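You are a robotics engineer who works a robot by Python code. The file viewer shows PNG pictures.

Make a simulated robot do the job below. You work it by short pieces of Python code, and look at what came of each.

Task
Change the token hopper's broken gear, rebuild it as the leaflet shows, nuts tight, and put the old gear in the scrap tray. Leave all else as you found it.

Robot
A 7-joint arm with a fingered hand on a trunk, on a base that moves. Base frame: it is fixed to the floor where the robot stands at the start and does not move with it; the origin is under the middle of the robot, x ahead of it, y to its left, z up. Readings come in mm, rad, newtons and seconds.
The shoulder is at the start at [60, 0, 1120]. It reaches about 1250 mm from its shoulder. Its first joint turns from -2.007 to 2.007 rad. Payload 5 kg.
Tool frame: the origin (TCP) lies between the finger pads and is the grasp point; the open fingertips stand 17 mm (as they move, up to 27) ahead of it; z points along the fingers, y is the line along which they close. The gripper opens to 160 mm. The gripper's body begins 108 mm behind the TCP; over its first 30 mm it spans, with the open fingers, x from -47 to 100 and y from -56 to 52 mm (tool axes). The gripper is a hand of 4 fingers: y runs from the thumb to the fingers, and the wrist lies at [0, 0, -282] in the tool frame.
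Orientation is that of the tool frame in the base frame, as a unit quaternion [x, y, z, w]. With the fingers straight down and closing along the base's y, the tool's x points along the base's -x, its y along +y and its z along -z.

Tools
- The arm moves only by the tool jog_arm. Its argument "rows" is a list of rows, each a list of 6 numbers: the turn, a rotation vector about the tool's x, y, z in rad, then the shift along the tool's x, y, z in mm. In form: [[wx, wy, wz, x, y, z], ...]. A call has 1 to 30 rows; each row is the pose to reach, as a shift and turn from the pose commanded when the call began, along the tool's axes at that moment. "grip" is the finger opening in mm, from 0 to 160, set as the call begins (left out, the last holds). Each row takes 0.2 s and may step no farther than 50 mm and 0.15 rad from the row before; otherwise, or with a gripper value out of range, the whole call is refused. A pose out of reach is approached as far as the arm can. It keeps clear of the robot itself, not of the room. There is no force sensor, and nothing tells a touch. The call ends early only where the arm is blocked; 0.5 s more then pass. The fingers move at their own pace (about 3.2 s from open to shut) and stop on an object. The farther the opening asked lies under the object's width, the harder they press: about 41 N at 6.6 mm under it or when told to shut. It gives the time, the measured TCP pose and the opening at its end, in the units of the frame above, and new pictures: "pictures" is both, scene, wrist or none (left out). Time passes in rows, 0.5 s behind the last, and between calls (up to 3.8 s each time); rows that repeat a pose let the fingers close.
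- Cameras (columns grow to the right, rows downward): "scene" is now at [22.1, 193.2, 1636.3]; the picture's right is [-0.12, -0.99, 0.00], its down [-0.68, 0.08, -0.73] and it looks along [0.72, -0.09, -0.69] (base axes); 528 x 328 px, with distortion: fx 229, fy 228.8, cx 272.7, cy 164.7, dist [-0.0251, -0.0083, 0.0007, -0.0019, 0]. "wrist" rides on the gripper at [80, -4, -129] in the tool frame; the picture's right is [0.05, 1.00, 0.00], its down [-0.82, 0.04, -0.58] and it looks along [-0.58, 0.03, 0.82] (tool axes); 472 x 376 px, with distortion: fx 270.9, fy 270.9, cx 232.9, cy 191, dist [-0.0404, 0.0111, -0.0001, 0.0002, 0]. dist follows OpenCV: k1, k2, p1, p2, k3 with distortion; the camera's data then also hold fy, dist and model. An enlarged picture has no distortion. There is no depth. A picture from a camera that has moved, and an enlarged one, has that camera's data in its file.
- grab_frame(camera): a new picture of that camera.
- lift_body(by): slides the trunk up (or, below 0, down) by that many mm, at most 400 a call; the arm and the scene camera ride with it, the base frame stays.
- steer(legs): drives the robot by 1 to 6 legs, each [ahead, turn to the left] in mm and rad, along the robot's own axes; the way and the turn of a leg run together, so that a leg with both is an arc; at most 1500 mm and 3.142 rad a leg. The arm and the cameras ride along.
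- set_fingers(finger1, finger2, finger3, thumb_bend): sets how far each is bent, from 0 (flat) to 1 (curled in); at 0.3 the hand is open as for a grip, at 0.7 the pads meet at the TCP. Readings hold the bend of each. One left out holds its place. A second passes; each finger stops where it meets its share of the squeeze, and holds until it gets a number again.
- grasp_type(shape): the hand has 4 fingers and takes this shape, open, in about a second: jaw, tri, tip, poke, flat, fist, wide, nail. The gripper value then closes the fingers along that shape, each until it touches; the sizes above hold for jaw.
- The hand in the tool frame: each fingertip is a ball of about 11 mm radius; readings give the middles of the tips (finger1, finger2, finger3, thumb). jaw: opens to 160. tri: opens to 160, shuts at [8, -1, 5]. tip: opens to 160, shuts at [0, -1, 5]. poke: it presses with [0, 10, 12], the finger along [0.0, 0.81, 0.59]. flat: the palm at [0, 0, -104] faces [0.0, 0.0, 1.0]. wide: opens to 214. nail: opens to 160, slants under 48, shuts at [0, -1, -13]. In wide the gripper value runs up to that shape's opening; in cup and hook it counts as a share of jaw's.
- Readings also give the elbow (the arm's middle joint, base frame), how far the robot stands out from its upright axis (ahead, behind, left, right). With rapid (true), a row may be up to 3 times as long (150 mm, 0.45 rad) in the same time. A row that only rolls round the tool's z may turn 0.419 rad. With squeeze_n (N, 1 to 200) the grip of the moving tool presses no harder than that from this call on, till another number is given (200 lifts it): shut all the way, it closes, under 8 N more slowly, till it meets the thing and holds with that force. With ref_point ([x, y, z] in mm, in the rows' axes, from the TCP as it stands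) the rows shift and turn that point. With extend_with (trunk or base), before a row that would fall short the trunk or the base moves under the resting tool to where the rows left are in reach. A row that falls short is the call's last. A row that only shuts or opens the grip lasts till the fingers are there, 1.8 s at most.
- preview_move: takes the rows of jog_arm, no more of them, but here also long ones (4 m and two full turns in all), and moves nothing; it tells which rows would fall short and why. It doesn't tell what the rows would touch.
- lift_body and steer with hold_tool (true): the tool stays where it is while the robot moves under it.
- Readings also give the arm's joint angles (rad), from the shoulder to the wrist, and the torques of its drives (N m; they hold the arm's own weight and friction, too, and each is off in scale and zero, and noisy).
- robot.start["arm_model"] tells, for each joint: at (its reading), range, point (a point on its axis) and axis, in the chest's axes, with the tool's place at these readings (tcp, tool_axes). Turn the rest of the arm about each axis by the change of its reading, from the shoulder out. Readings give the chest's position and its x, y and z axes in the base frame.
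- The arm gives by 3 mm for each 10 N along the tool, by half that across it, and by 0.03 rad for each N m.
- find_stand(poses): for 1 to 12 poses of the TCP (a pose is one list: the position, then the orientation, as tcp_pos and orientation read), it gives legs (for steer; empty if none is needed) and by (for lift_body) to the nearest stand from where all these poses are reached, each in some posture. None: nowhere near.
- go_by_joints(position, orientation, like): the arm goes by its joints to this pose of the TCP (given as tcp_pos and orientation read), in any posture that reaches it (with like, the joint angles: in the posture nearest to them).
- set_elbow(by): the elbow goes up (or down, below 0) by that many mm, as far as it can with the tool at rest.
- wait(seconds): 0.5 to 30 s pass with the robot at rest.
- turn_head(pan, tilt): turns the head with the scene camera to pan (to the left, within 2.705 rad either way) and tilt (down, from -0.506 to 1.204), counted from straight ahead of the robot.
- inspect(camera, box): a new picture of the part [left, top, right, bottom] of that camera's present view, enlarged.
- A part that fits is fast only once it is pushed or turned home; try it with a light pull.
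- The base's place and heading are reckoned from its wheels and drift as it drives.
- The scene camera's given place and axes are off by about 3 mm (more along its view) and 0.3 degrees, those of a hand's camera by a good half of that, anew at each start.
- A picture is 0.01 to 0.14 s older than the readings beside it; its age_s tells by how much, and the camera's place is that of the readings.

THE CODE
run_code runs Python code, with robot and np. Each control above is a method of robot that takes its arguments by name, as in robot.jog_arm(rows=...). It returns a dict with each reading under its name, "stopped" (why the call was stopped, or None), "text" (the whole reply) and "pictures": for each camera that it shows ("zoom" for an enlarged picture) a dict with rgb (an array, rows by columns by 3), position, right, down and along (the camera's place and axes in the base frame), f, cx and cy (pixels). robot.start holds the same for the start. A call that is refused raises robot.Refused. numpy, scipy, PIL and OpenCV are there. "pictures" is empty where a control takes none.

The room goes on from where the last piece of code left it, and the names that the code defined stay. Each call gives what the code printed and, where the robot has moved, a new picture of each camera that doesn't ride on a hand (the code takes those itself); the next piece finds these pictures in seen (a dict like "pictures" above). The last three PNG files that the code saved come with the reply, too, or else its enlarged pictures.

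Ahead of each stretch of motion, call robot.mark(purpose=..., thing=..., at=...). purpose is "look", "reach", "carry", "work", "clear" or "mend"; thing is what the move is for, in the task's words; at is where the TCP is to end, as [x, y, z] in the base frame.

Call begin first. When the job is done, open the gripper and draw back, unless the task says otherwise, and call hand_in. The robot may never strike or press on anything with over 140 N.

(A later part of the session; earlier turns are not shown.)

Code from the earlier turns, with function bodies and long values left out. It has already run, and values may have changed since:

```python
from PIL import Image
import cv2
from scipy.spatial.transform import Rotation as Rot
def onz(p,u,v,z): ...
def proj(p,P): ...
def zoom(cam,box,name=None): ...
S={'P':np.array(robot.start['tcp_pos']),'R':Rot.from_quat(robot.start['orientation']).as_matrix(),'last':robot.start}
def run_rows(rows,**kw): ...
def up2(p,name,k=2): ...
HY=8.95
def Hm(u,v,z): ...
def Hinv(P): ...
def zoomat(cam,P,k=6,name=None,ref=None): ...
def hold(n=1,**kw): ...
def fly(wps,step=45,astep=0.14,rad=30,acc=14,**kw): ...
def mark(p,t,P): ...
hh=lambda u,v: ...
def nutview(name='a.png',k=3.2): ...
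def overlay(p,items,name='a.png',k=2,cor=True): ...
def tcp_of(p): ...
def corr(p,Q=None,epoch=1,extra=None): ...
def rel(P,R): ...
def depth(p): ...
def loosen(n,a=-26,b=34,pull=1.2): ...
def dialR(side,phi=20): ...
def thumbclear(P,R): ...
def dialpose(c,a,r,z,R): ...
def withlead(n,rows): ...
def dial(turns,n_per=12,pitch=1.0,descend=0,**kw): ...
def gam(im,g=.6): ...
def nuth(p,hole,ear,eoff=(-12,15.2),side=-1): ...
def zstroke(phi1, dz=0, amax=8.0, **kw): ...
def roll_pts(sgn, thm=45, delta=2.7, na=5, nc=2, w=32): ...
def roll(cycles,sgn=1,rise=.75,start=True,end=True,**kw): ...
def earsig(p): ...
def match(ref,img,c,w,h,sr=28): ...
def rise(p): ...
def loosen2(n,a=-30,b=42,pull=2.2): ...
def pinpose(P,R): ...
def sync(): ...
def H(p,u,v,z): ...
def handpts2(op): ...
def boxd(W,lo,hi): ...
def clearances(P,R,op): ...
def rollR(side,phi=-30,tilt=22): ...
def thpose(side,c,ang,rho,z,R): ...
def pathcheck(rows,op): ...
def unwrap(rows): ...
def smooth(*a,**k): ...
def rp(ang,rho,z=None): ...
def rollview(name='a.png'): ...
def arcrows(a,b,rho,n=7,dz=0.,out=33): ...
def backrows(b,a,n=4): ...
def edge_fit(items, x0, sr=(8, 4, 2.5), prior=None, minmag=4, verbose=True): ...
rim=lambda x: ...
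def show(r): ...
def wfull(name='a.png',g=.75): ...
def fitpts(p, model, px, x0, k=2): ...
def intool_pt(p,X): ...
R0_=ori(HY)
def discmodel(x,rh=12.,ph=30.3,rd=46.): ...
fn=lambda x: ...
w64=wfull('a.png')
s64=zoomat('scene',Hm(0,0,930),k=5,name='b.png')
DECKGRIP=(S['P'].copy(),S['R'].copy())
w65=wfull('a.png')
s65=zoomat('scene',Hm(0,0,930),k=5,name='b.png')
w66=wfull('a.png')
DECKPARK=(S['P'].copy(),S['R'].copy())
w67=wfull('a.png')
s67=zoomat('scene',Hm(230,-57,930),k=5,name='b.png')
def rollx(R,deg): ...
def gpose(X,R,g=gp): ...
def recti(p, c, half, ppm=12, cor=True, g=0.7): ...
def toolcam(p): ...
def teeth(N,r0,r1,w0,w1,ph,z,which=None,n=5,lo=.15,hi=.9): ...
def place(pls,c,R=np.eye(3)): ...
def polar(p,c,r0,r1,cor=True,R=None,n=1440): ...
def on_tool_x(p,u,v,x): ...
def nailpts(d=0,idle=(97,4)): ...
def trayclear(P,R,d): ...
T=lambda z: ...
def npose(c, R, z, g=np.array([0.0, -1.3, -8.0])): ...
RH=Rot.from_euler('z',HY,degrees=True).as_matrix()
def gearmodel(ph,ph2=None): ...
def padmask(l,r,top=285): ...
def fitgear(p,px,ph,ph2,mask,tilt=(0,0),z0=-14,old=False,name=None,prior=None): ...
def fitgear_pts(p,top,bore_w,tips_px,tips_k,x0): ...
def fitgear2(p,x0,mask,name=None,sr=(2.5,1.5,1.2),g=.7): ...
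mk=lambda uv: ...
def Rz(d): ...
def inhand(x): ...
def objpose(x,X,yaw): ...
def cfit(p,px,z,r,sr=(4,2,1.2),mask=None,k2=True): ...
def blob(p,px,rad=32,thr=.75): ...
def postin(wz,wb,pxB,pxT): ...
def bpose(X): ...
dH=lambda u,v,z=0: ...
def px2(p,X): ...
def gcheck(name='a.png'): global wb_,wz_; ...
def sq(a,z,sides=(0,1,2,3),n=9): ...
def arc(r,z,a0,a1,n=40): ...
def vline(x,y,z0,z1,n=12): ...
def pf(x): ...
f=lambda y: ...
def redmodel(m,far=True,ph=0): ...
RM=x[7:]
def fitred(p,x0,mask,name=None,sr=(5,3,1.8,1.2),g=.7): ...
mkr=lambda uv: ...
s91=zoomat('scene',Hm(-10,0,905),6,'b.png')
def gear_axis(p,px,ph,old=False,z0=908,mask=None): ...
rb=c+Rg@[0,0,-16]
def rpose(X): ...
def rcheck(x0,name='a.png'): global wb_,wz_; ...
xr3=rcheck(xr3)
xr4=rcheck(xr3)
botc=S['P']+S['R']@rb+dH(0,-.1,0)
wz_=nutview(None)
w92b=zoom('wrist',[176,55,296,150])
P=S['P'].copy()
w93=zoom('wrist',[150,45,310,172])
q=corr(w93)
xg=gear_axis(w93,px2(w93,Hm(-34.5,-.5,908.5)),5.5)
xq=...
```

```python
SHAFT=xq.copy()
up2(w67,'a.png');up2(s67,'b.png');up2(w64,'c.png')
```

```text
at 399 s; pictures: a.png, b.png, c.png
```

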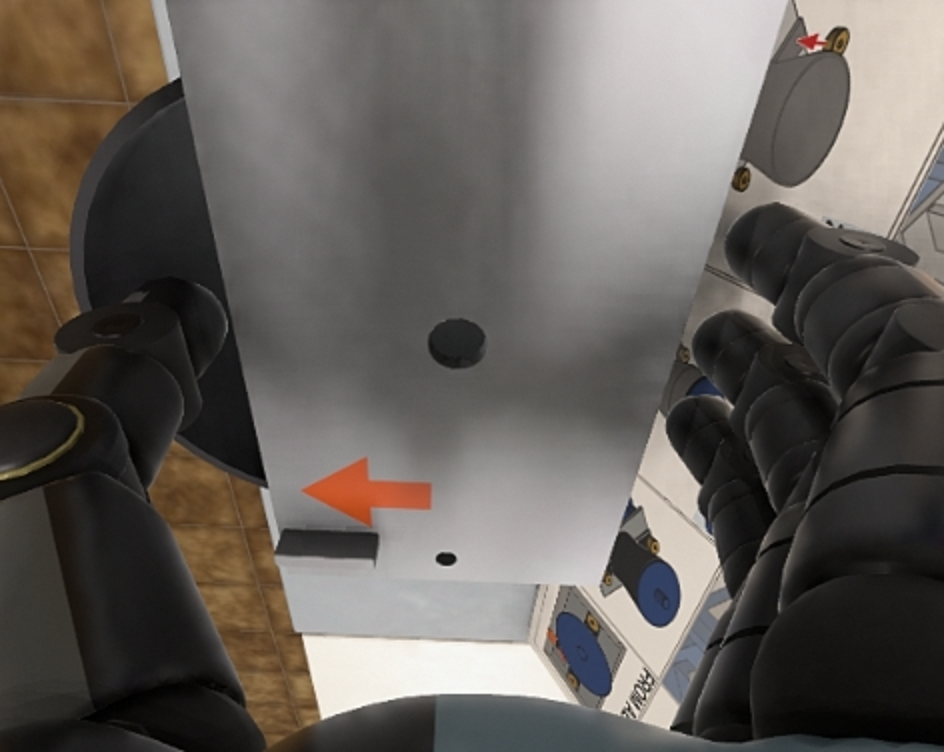

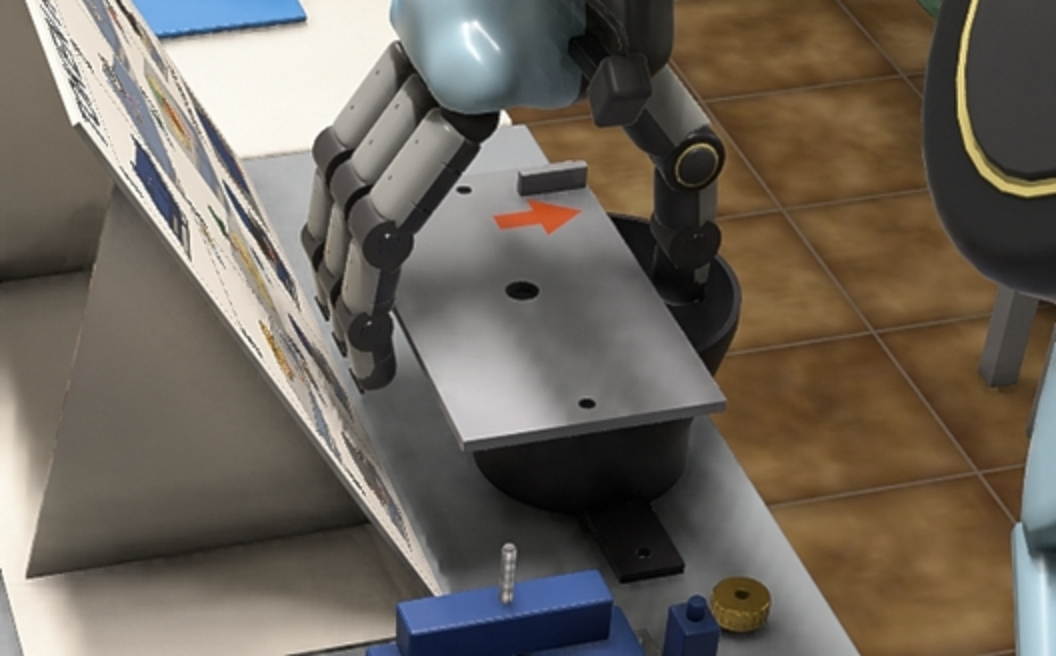

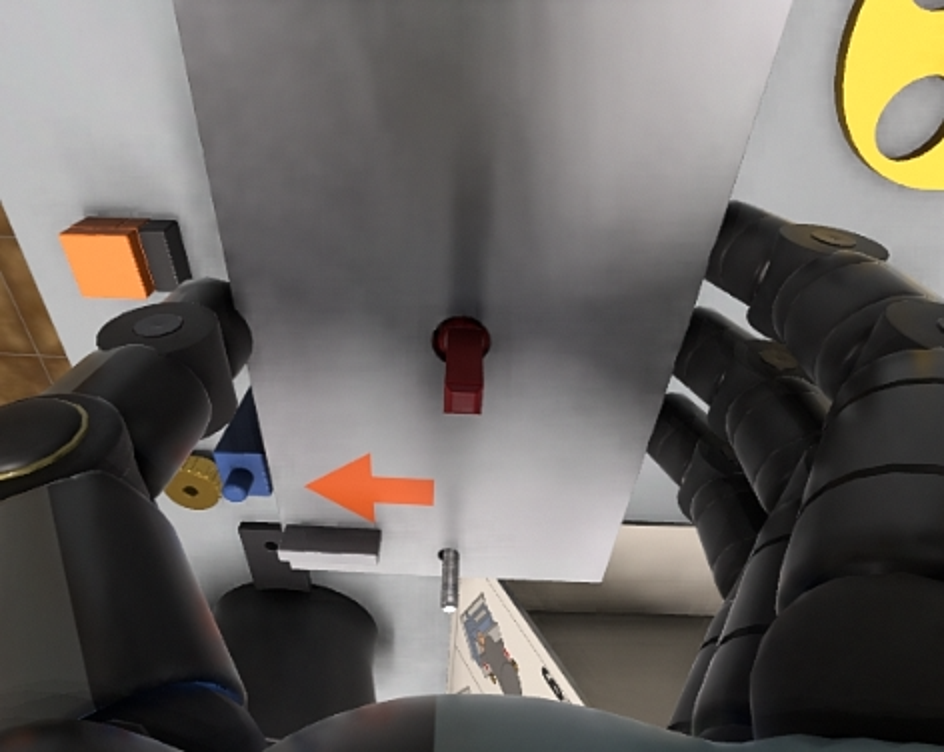

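```python
up2(w65,'a.png');up2(s65,'b.png');up2(w66,'c.png')
```

```text
at 399 s; pictures: a.png, b.png, c.png
```

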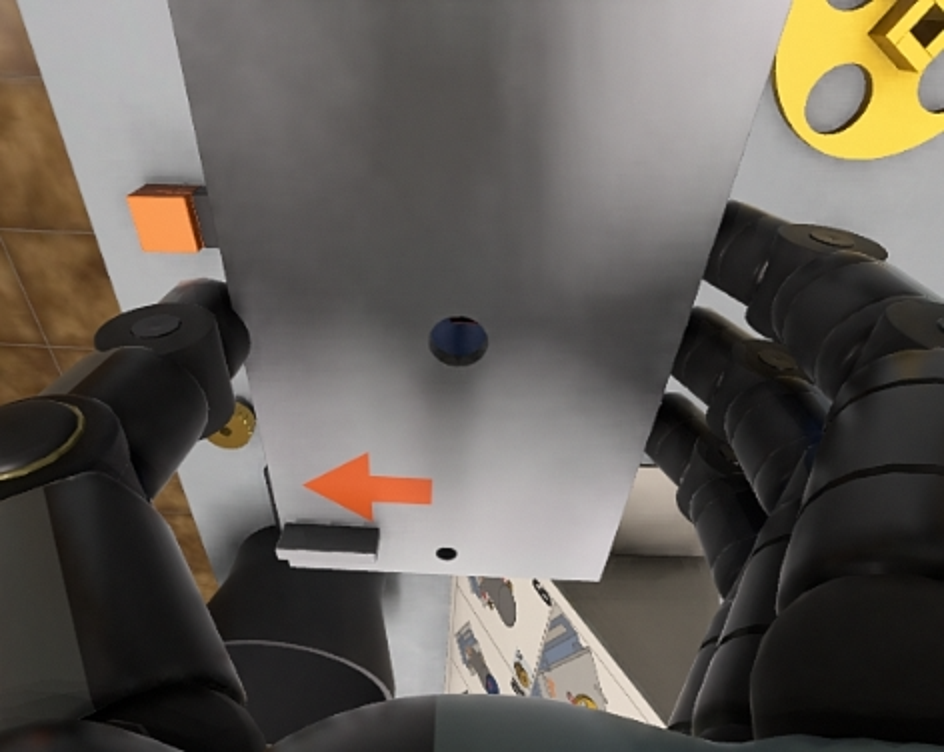

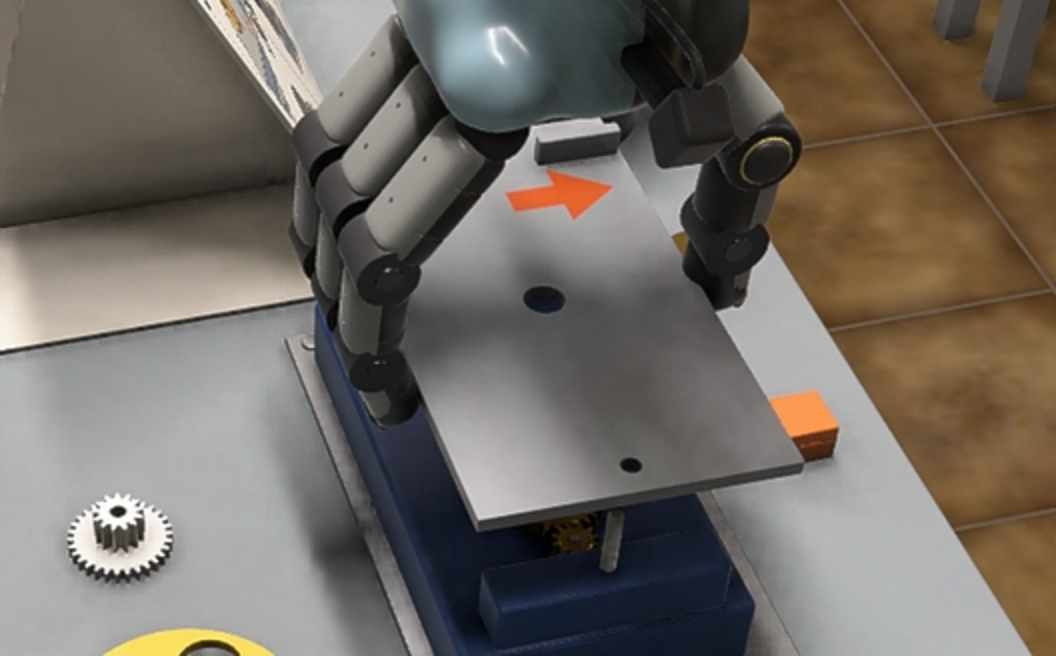

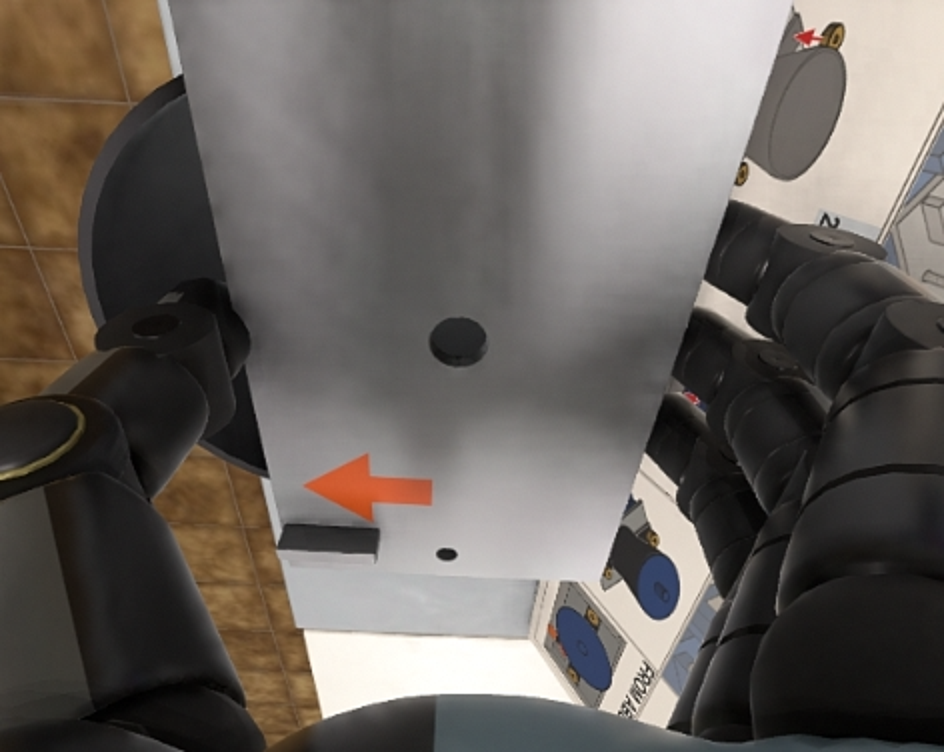

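```python
mark('reach','deck plate',DECKPARK[0])
r=robot.grasp_type(shape='jaw');S['last']=r
wps=[(Hm(80,-57,984),R0_),(Hm(262.5,-57,984),R0_),(Hm(262.5,-57,955),R0_),DECKPARK]
r=fly(wps,42,.1,25,12,grip=133,squeeze_n=35)
print(np.array(r['fingertips']))
w94=wfull('a.png');s94=zoomat('scene',Hm(262,-57,940),6,'b.png')
```

```text
t 402.4 stop None H [262.8  -56.75 944.7 ] err [0.26 0.3  0.9 ] rerr mrad [-4. -0. -3.] w 132.3 q [0.171, 0.916, 0.483, 0.92, -0.387, 1.381, -1.522] tq [-0.85, -71.13, 7.16, -20.58, -0.13, -0.14, 0.43]
[[ 29.9  77.8   6.6]
 [ -0.9  76.9   5.5]
 [-30.2  76.4   7. ]
 [  0.3 -79.7   4.4]]
at 402 s; pictures: scene, a.png, b.png
```

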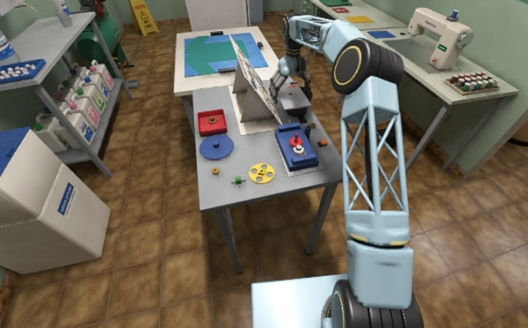

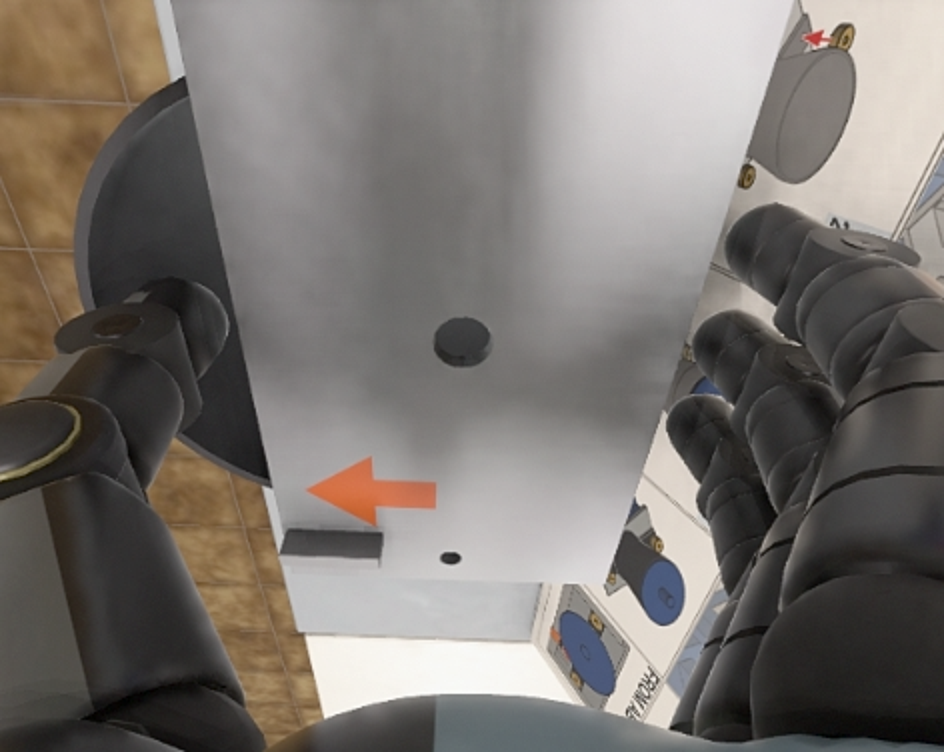

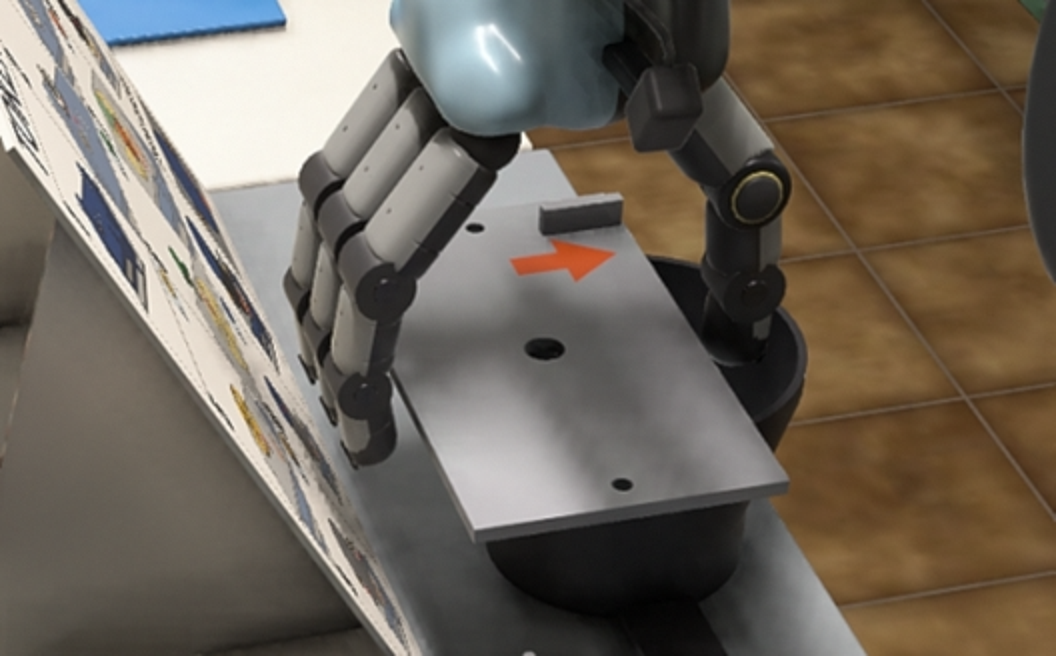

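```python
r=run_rows([rel(DECKPARK[0]+dH(0,.8),R0_)]);r=hold(2,grip=105,squeeze_n=35)
print(np.array(r['fingertips']))
mark('carry','deck plate',DECKGRIP[0])
P=S['P'].copy();r=run_rows([rel(P+[0,0,z],R0_) for z in (3,10,20,30)])
w95=wfull('a.png');s95=zoomat('scene',Hm(262,-57,950),6,'b.png')
```

```text
t 402.8 stop None H [262.72 -56.03 943.5 ] err [ 0.19  0.21 -0.3 ] rerr mrad [-4. -0. -3.] w 132.3 q [0.171, 0.915, 0.483, 0.925, -0.387, 1.377, -1.52] tq [-1.89, -71.6, 5.84, -20.66, -0.32, -0.19, 0.44]
t 404.3 stop None H [262.92 -56.06 944.8 ] err [0.39 0.21 1.  ] rerr mrad [-6. -0. -3.] w 110.1 q [0.169, 0.915, 0.482, 0.923, -0.389, 1.379, -1.518] tq [-2.49, -69.53, 6.81, -21.32, 0.04, -0.14, 0.36]
[[ 30.   64.5   5.3]
 [ -0.2  64.3   6.1]
 [-30.4  65.    6. ]
 [ -0.2 -70.4   4.8]]
t 405.5 stop None H [264.3 -57.5 974.8] err [ 1.99 -0.99  1.  ] rerr mrad [-2. -0. -3.] w 109.3 q [0.162, 0.904, 0.485, 0.874, -0.382, 1.433, -1.531] tq [-1.63, -71.23, 6.98, -21.16, -0.32, -0.04, 0.23]
at 405 s; pictures: scene, a.png, b.png
```

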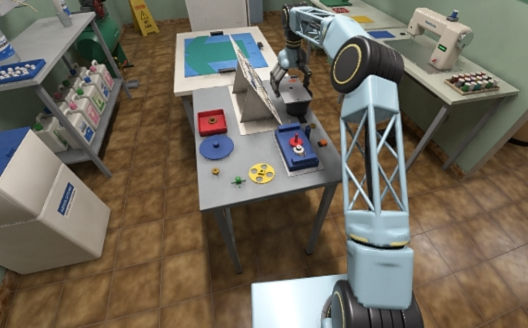

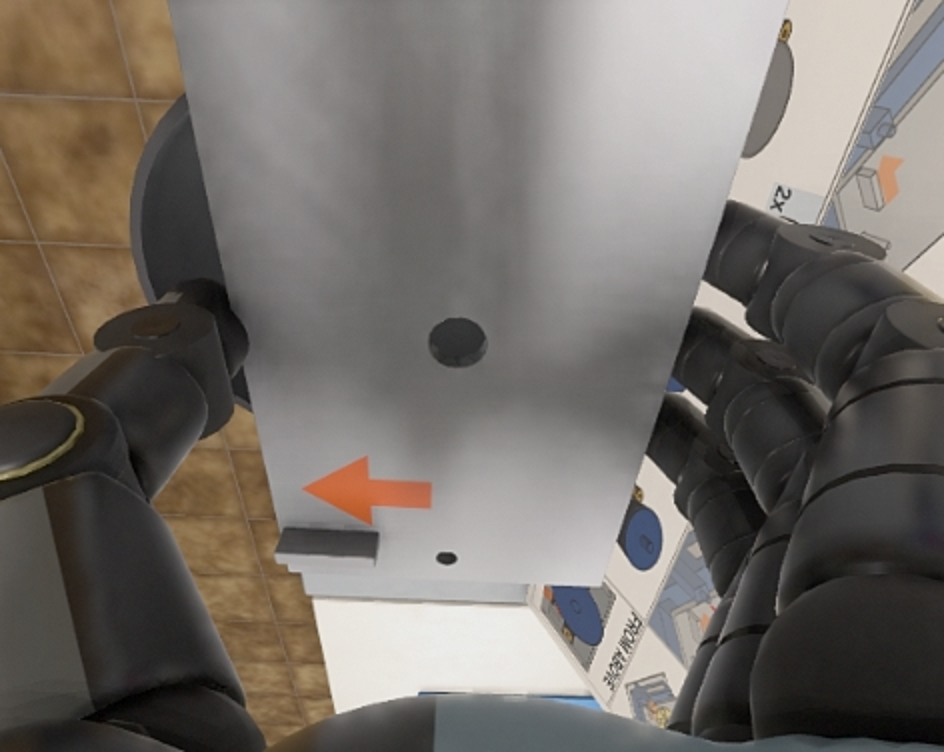

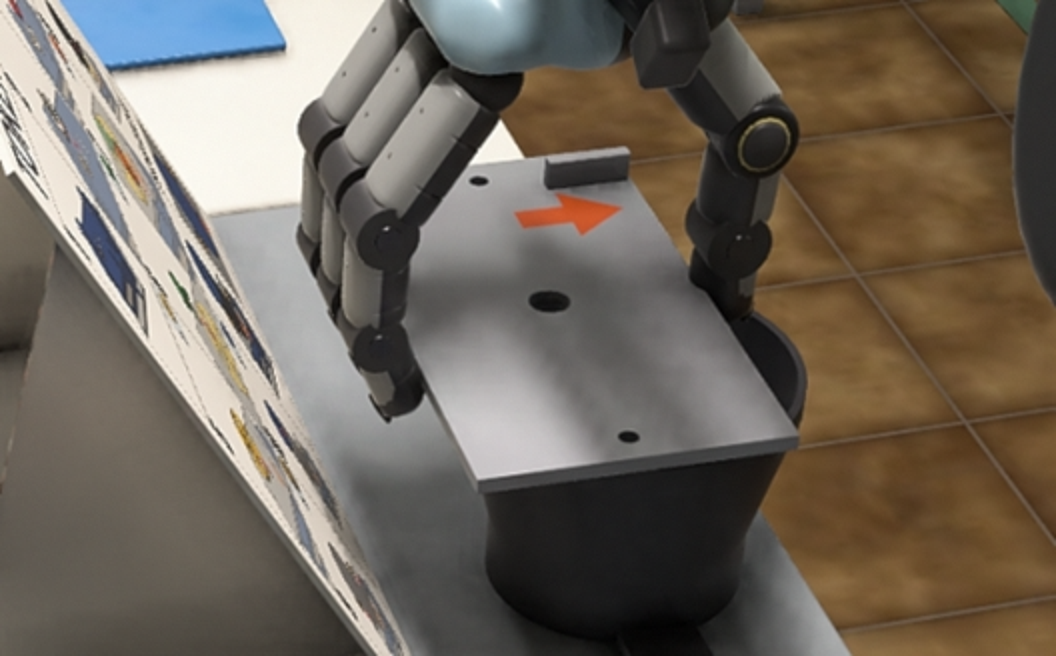

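```python
def line(a,b,n=20): return np.linspace(np.array(a,float),np.array(b,float),n)
def deckmodel(hw=59.75,hl=105,rc=7.6,rs=3.9):
    return [line((-75,-hw,0),(-25,-hw,0)),line((30,-hw,0),(40,-hw,0),5),line((-75,hw,0),(-50,hw,0),12),line((50,hw,0),(100,hw,0)),line((hl,-20,0),(hl,55,0)),arc(rc,0,50,310,24),arc(rs,0,60,300,12)+[92.3,0,0]]
def fitdeck(pics,x0,name=None,sr=(4,2.5,1.5),m=None):
    def mod(x):
        c,Rg=inhand(x);return place(deckmodel(*(m or ())),c,Rg)
    x=edge_fit([(toolcam(p),mod,None) for p in pics],x0,sr=sr,prior=[9]*6,minmag=3)
    if name:
        q=toolcam(pics[0]);im=np.array(Image.fromarray(gam(pics[0]['rgb'],.75)).resize((944,752),Image.BICUBIC))
        for pl in mod(x): cv2.polylines(im,[np.round(((proj(q,pl)+.5)*2-.5)*8).astype(np.int32)],False,(0,255,0),1,cv2.LINE_AA,3)
        Image.fromarray(im).save(name)
    return x
xd64=fitdeck([w64],[1,-.5,-1,0,0,0],'a.png');xd65=fitdeck([w65],[1,-1,-1,0,0,0]);xd95=fitdeck([w95],[1,-1,-1,0,0,0],'b.png')
```

```text
fit [ 2.62 -0.97 -2.23 -0.46  0.07 -0.15] n [112] med 0.22
fit [ 2.64 -1.62 -2.55 -0.9   0.66 -0.2 ] n [112] med 0.25
fit [ 2.56 -1.88 -3.23 -1.28 -0.22  0.02] n [110] med 0.23
at 405 s; pictures: a.png, b.png
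```

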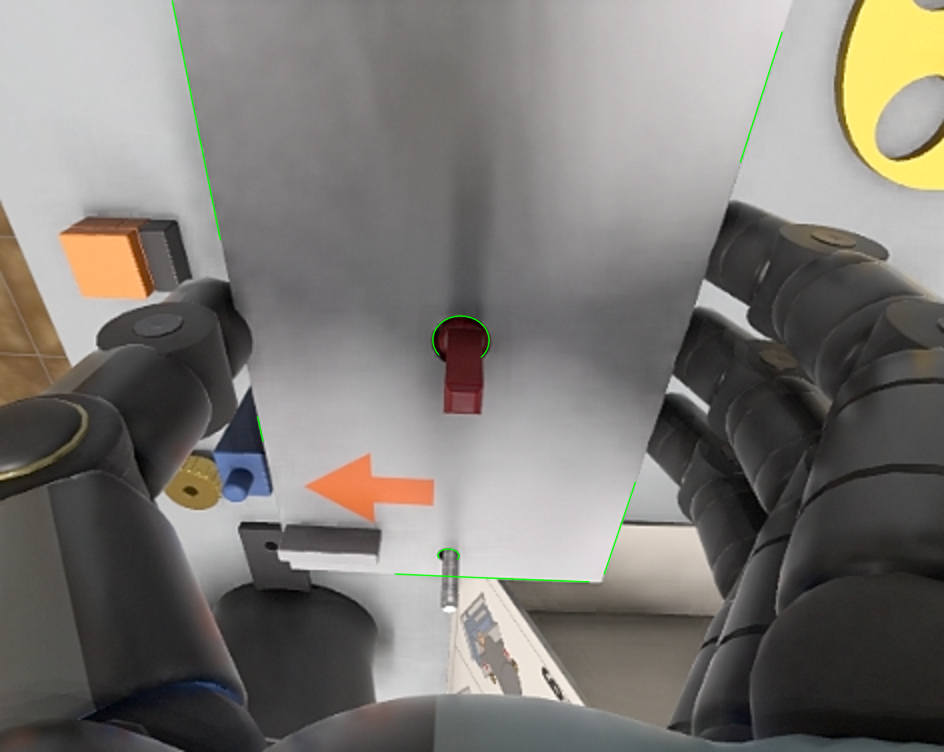

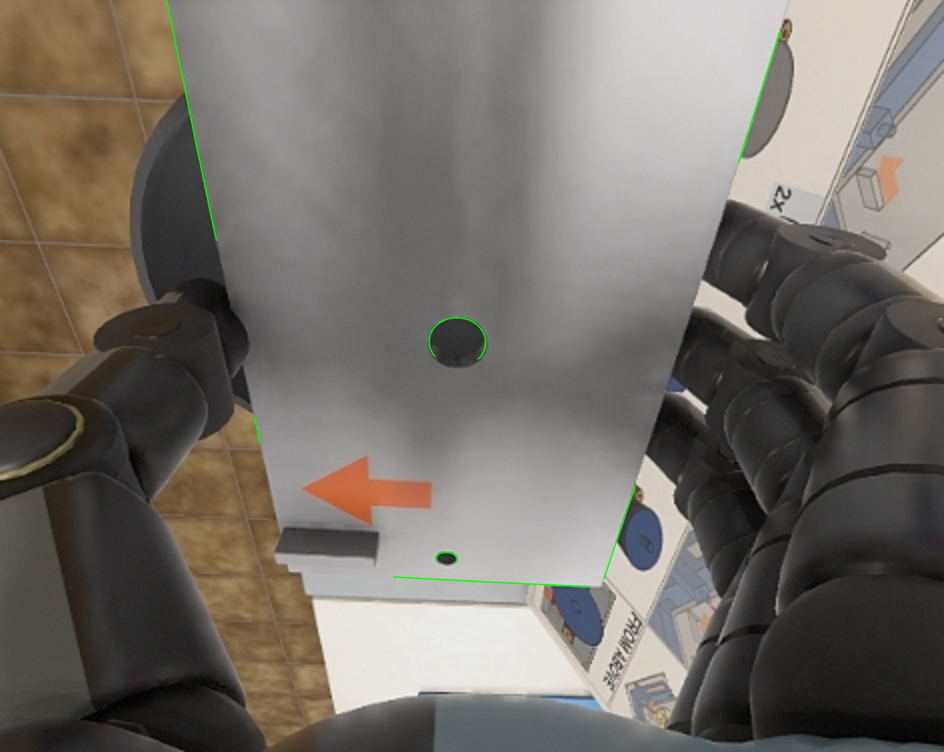

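```python
def retarget(pose,xa,xb):
    ca,Ra=inhand(xa);cb,Rb=inhand(xb);R=pose[1]@Ra@Rb.T;return pose[0]+pose[1]@ca-R@cb,R
DP=retarget(DECKGRIP,xd64,xd95);print(Hinv(DP[0]))
wps=[(Hm(85,-56,975),R0_),(DP[0]+[0,0,58],DP[1]),(DP[0]+[0,0,38],DP[1])]
r=fly(wps,34,.1,22,8)
w96=wfull('a.png');xd96=fitdeck([w96],xd95);w96z=nutview('b.png');s96=zoomat('scene',Hm(-30,0,935),6,'c.png')
```

```text
[  0.93   0.86 913.96]
t 408.3 stop None H [  1.92  -0.98 952.2 ] err [ 1.28 -1.65  0.24] rerr mrad [-5. -4.  2.] w 109.3 q [0.389, 0.374, 0.581, 1.85, -0.264, 0.995, -1.431] tq [-1.3, -41.0, 5.2, -19.94, -0.2, -0.14, 0.23]
fit [ 2.52 -1.79 -3.28 -1.13 -0.28  0.01] n [111] med 0.24
at 408 s; pictures: scene, a.png, b.png, c.png
```

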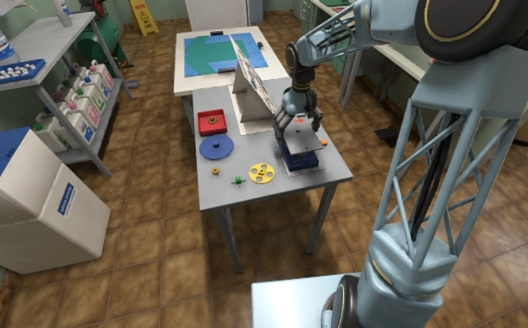

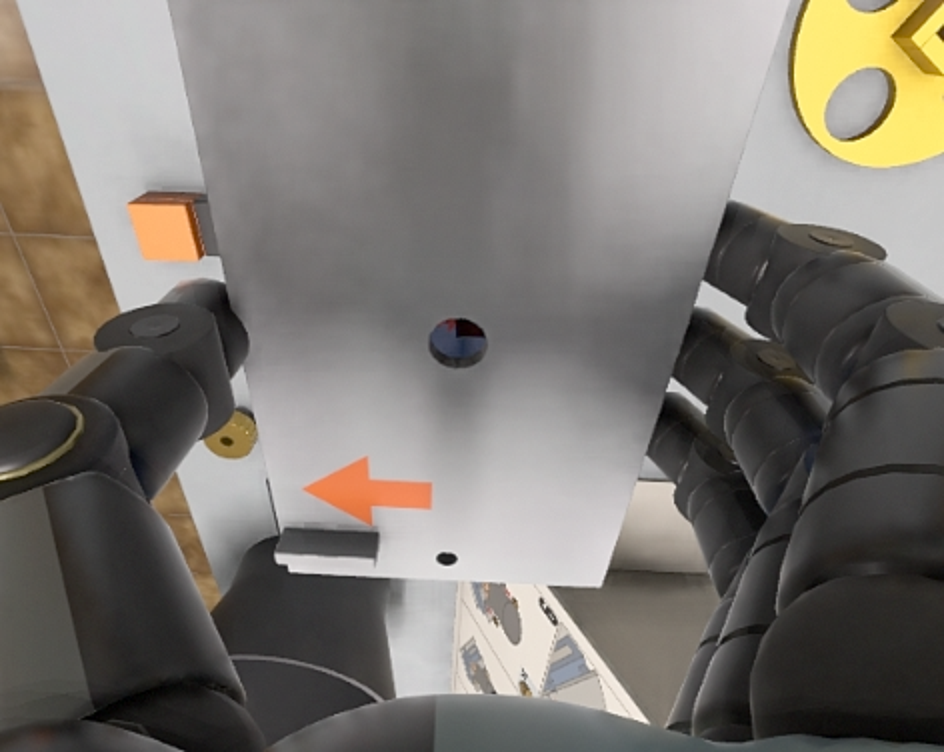

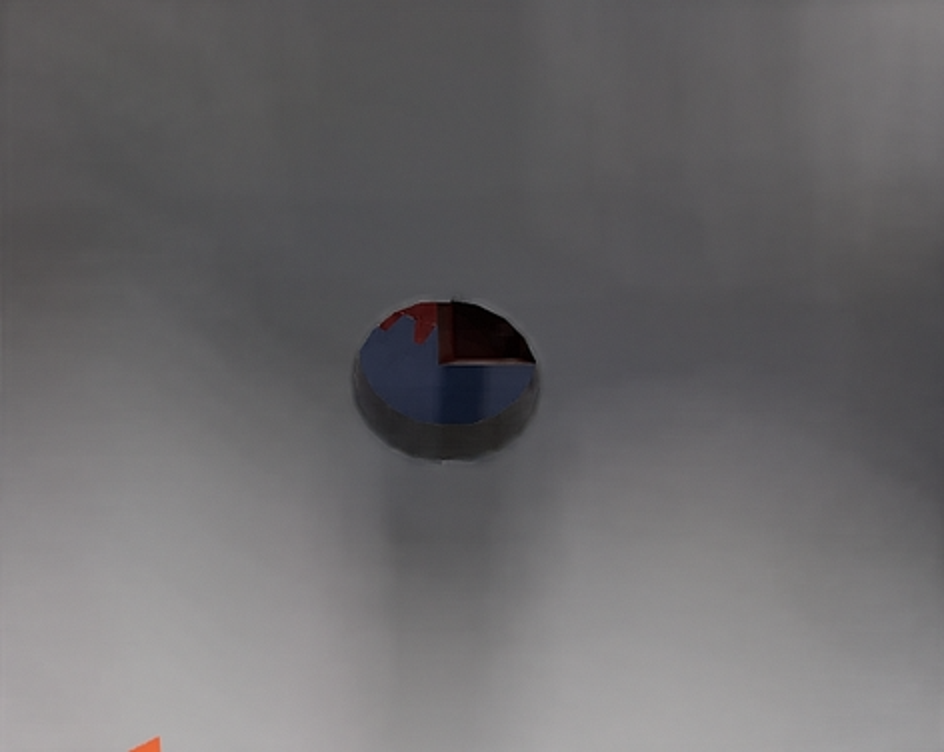

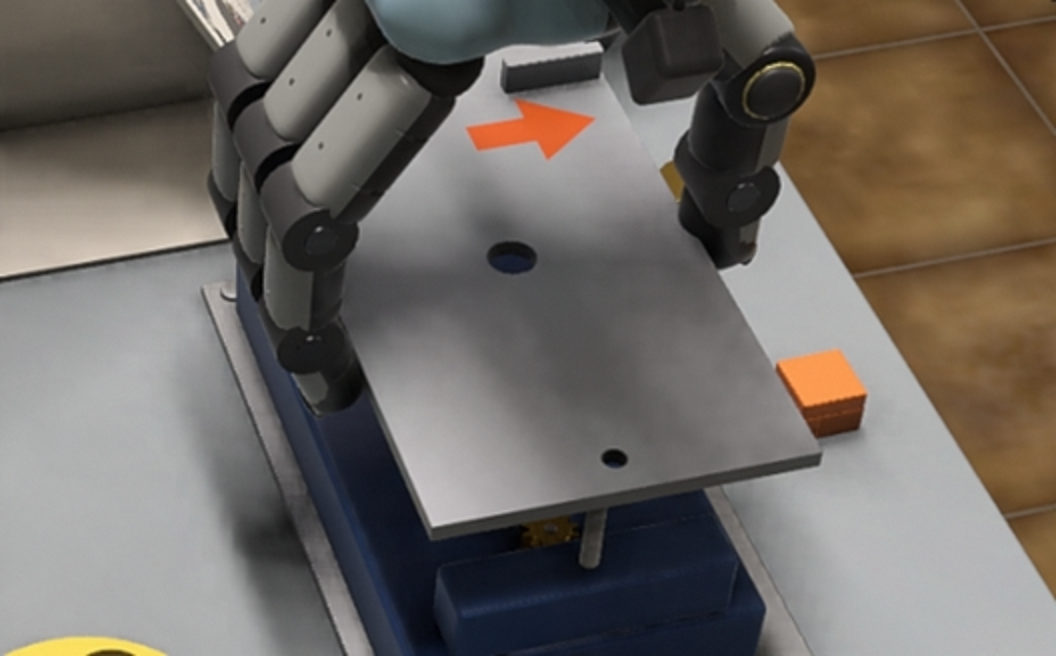

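```python
Pt,Rt=tcp_of(w96z);q=corr(w96z)
cor_=onz(q,*hh(439,364),943.4);sh=cor_-Rz(HY+4)@np.array([4.49,-4.49,0])
c,Rg=inhand(xd96);Dc=Pt+Rt@c;DR=Rt@Rg
hx=edge_fit([(q,lambda x:[arc(x[2],Dc[2],0,360,48)+[x[0],x[1],0]],None)],[Dc[0],Dc[1],8],sr=(5,3,1.5))
print('shaft',Hinv(sh),'deck',Hinv(Dc),'hole',Hinv(np.r_[hx[:2],0]),hx[2],'deck rot',Rot.from_matrix(RH.T@DR).as_rotvec(degrees=True))
# scene: near stud foot and the holes
qs=corr(s96)
print('near hole',Hinv(onz(qs,*hh(614,458),Dc[2])),'centre hole',Hinv(onz(qs,*hh(512,257),Dc[2])),'stud foot',Hinv(onz(qs,*hh(590,563),911)))
qs=corr(s91);print('s91 stud top',Hinv(onz(qs,*hh(635,469),938.1)),'foot',Hinv(onz(qs,*hh(627,534),911)))
qs=corr(s64);up2(s64,'a.png')
```

```text
fit [519.35  38.9    7.96] n [48] med 0.24
shaft [ -1.48   0.94 943.4 ] deck [ -2.12  -2.68 954.88] hole [-1.51 -2.43  0.  ] 7.9591460971873875 deck rot [-0.03 -0.06 -0.1 ]
near hole [-93.07  -2.49 954.88] centre hole [ -0.78  -2.94 954.88] stud foot [-93.52   0.06 911.  ]
s91 stud top [-92.51  -0.03 938.1 ] foot [-93.58  -0.26 911.  ]
at 408 s; pictures: a.png
```

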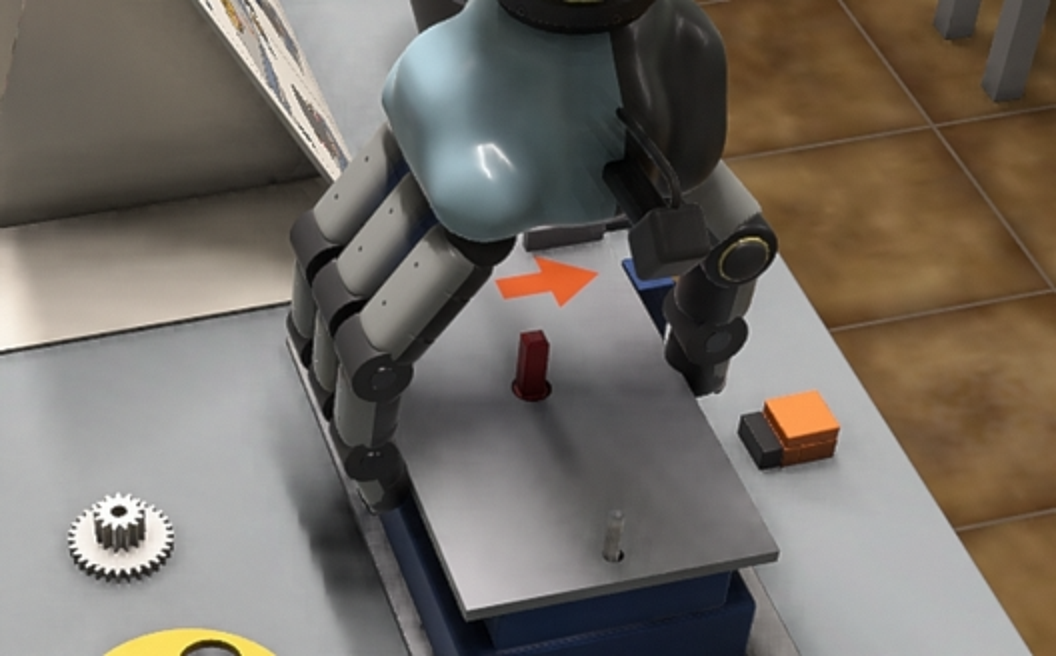

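```python
RD2=Rz(.15)@S['R'];P=S['P']+dH(.2,2.4)
r=run_rows([rel(P-[0,0,1],RD2),rel(P-[0,0,4],RD2),rel(P-[0,0,9.5],RD2)])
def dcheck():
    global wz_,sz_,wf_
    wf_=wfull(None);x=fitdeck([wf_],xd96);wz_=nutview('a.png');sz_=zoomat('scene',Hm(-30,0,935),6,'c.png')
    Pt,Rt=tcp_of(wz_);q=corr(wz_);c,Rg=inhand(x);Dc=Pt+Rt@c;DR=Rt@Rg
    hx=edge_fit([(q,lambda x:[arc(7.96,Dc[2],0,360,48)+[x[0],x[1],0]],None)],[Dc[0]+.5,Dc[1]],sr=(4,3,1.5),verbose=False)
    def sm(x): return place(sq(RM[4],RM[5])+sq(RM[2],RM[3],(2,))+sq(RM[2],RM[3],(1,3)),np.r_[x[:2],904.2],Rz(HY+4))
    sx=edge_fit([(q,sm,None)],hx,sr=(7,4,2,1.3),verbose=False,minmag=2)
    overlay(wz_,[(p_,(0,255,0)) for p_ in sm(sx)+[arc(7.96,Dc[2],0,360,48)+[hx[0],hx[1],0]]],'b.png')
    print('hole-shaft',Hinv(np.r_[hx,0])-Hinv(np.r_[sx,0]),'deck z',Dc[2],'rot',Rot.from_matrix(RH.T@DR).as_rotvec(degrees=True))
    qs=corr(sz_);out=[]
    for u,r_ in ((-92.5,4.1),(0,8)):
        c0=Hm(u,0,Dc[2]);y=edge_fit([(qs,lambda x:[arc(r_,Dc[2],0,360,32)+[x[0],x[1],0]],None)],c0[:2],sr=(4,2.5,1.5),verbose=False);out.append(Hinv(np.r_[y,0])[:2])
    print('scene holes',out)
dcheck()
```

```text
t 409.3 stop None H [  3.19   1.75 942.9 ] err [ 2.28 -1.15  0.44] rerr mrad [-1. -2. -3.] w 109.3 q [0.382, 0.386, 0.578, 1.857, -0.271, 0.979, -1.421] tq [-0.57, -43.58, 4.85, -18.77, -0.06, 0.01, 0.37]
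fit [ 2.32 -1.82 -3.2  -1.19 -0.29  0.04] n [111] med 0.24
hole-shaft [0.71 0.11 0.  ] deck z 945.057145389208 rot [ 0.24  0.03 -0.32]
scene holes [array([-92.53,   0.22]), array([-0.37, -0.12])]
at 409 s; pictures: scene, a.png, c.png, b.png
```

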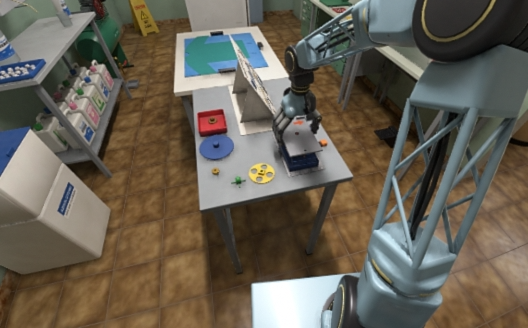

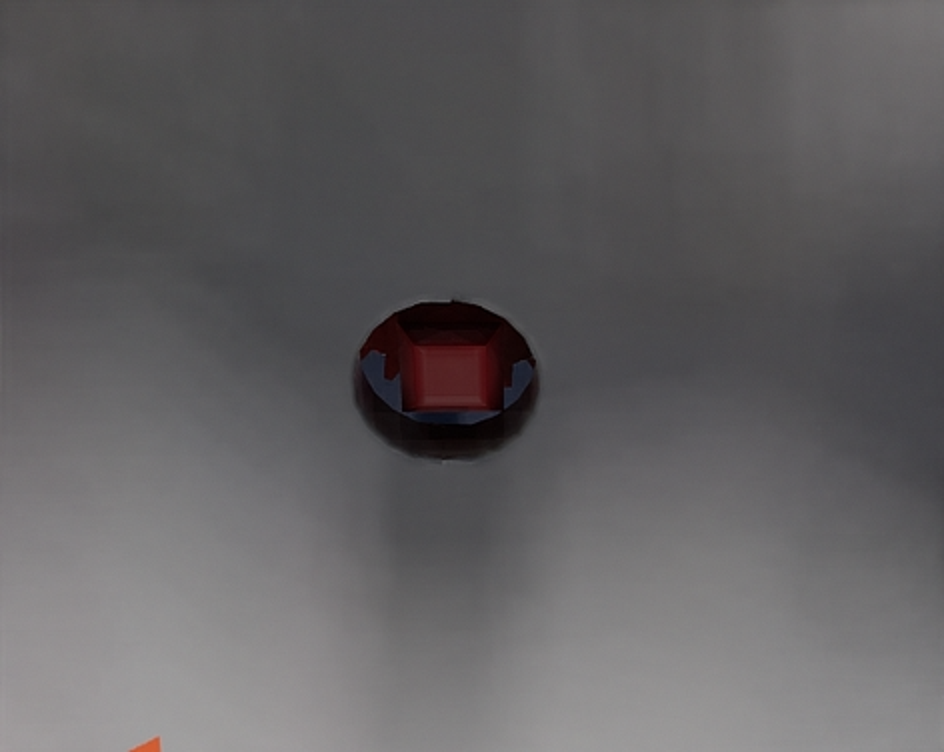

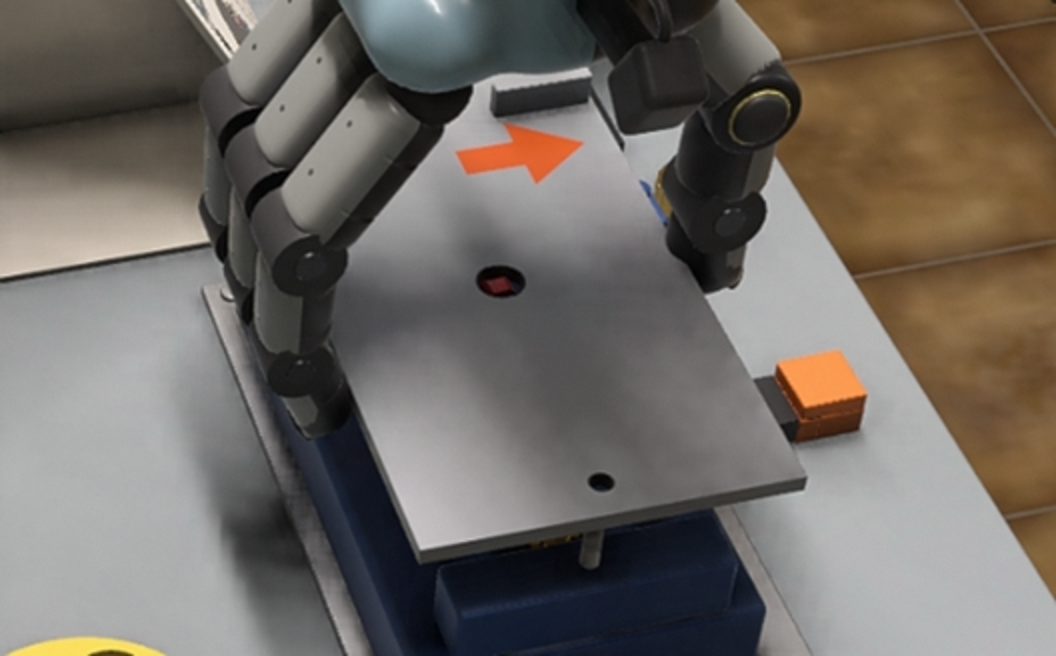

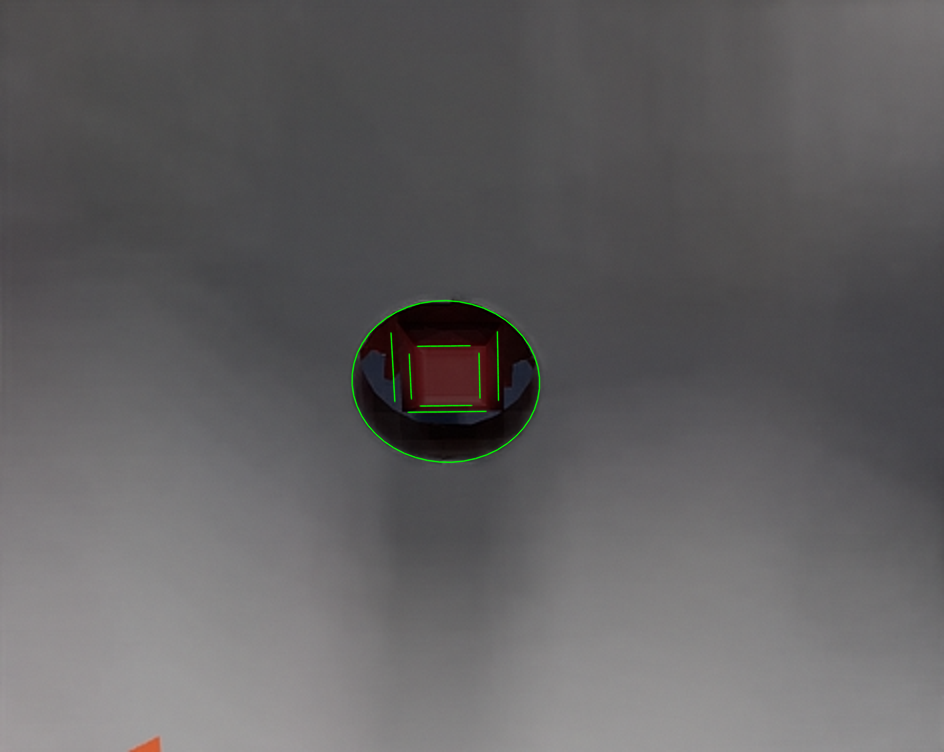

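```python
RD2=Rz(.12)@S['R'];P=S['P']+dH(-.2,.3)
r=run_rows([rel(P-[0,0,z],RD2) for z in (2,4.5,7.5,11)])
wf_=wfull('a.png');x=fitdeck([wf_],xd96);sz_=zoomat('scene',Hm(-30,0,935),6,'c.png');zf=zoom('wrist',[184,246,264,310]);up2(zf,'b.png')
```

```text
t 410.3 stop None H [  1.3    2.57 931.4 ] err [ 0.53 -0.91 -0.06] rerr mrad [-1. -2. -3.] w 109.3 q [0.377, 0.396, 0.572, 1.869, -0.279, 0.958, -1.414] tq [-1.21, -43.97, 4.96, -20.05, -0.24, -0.2, 0.37]
fit [ 2.42 -1.82 -3.2  -1.04 -0.31  0.  ] n [111] med 0.24
at 410 s; pictures: scene, a.png, c.png, b.png
```

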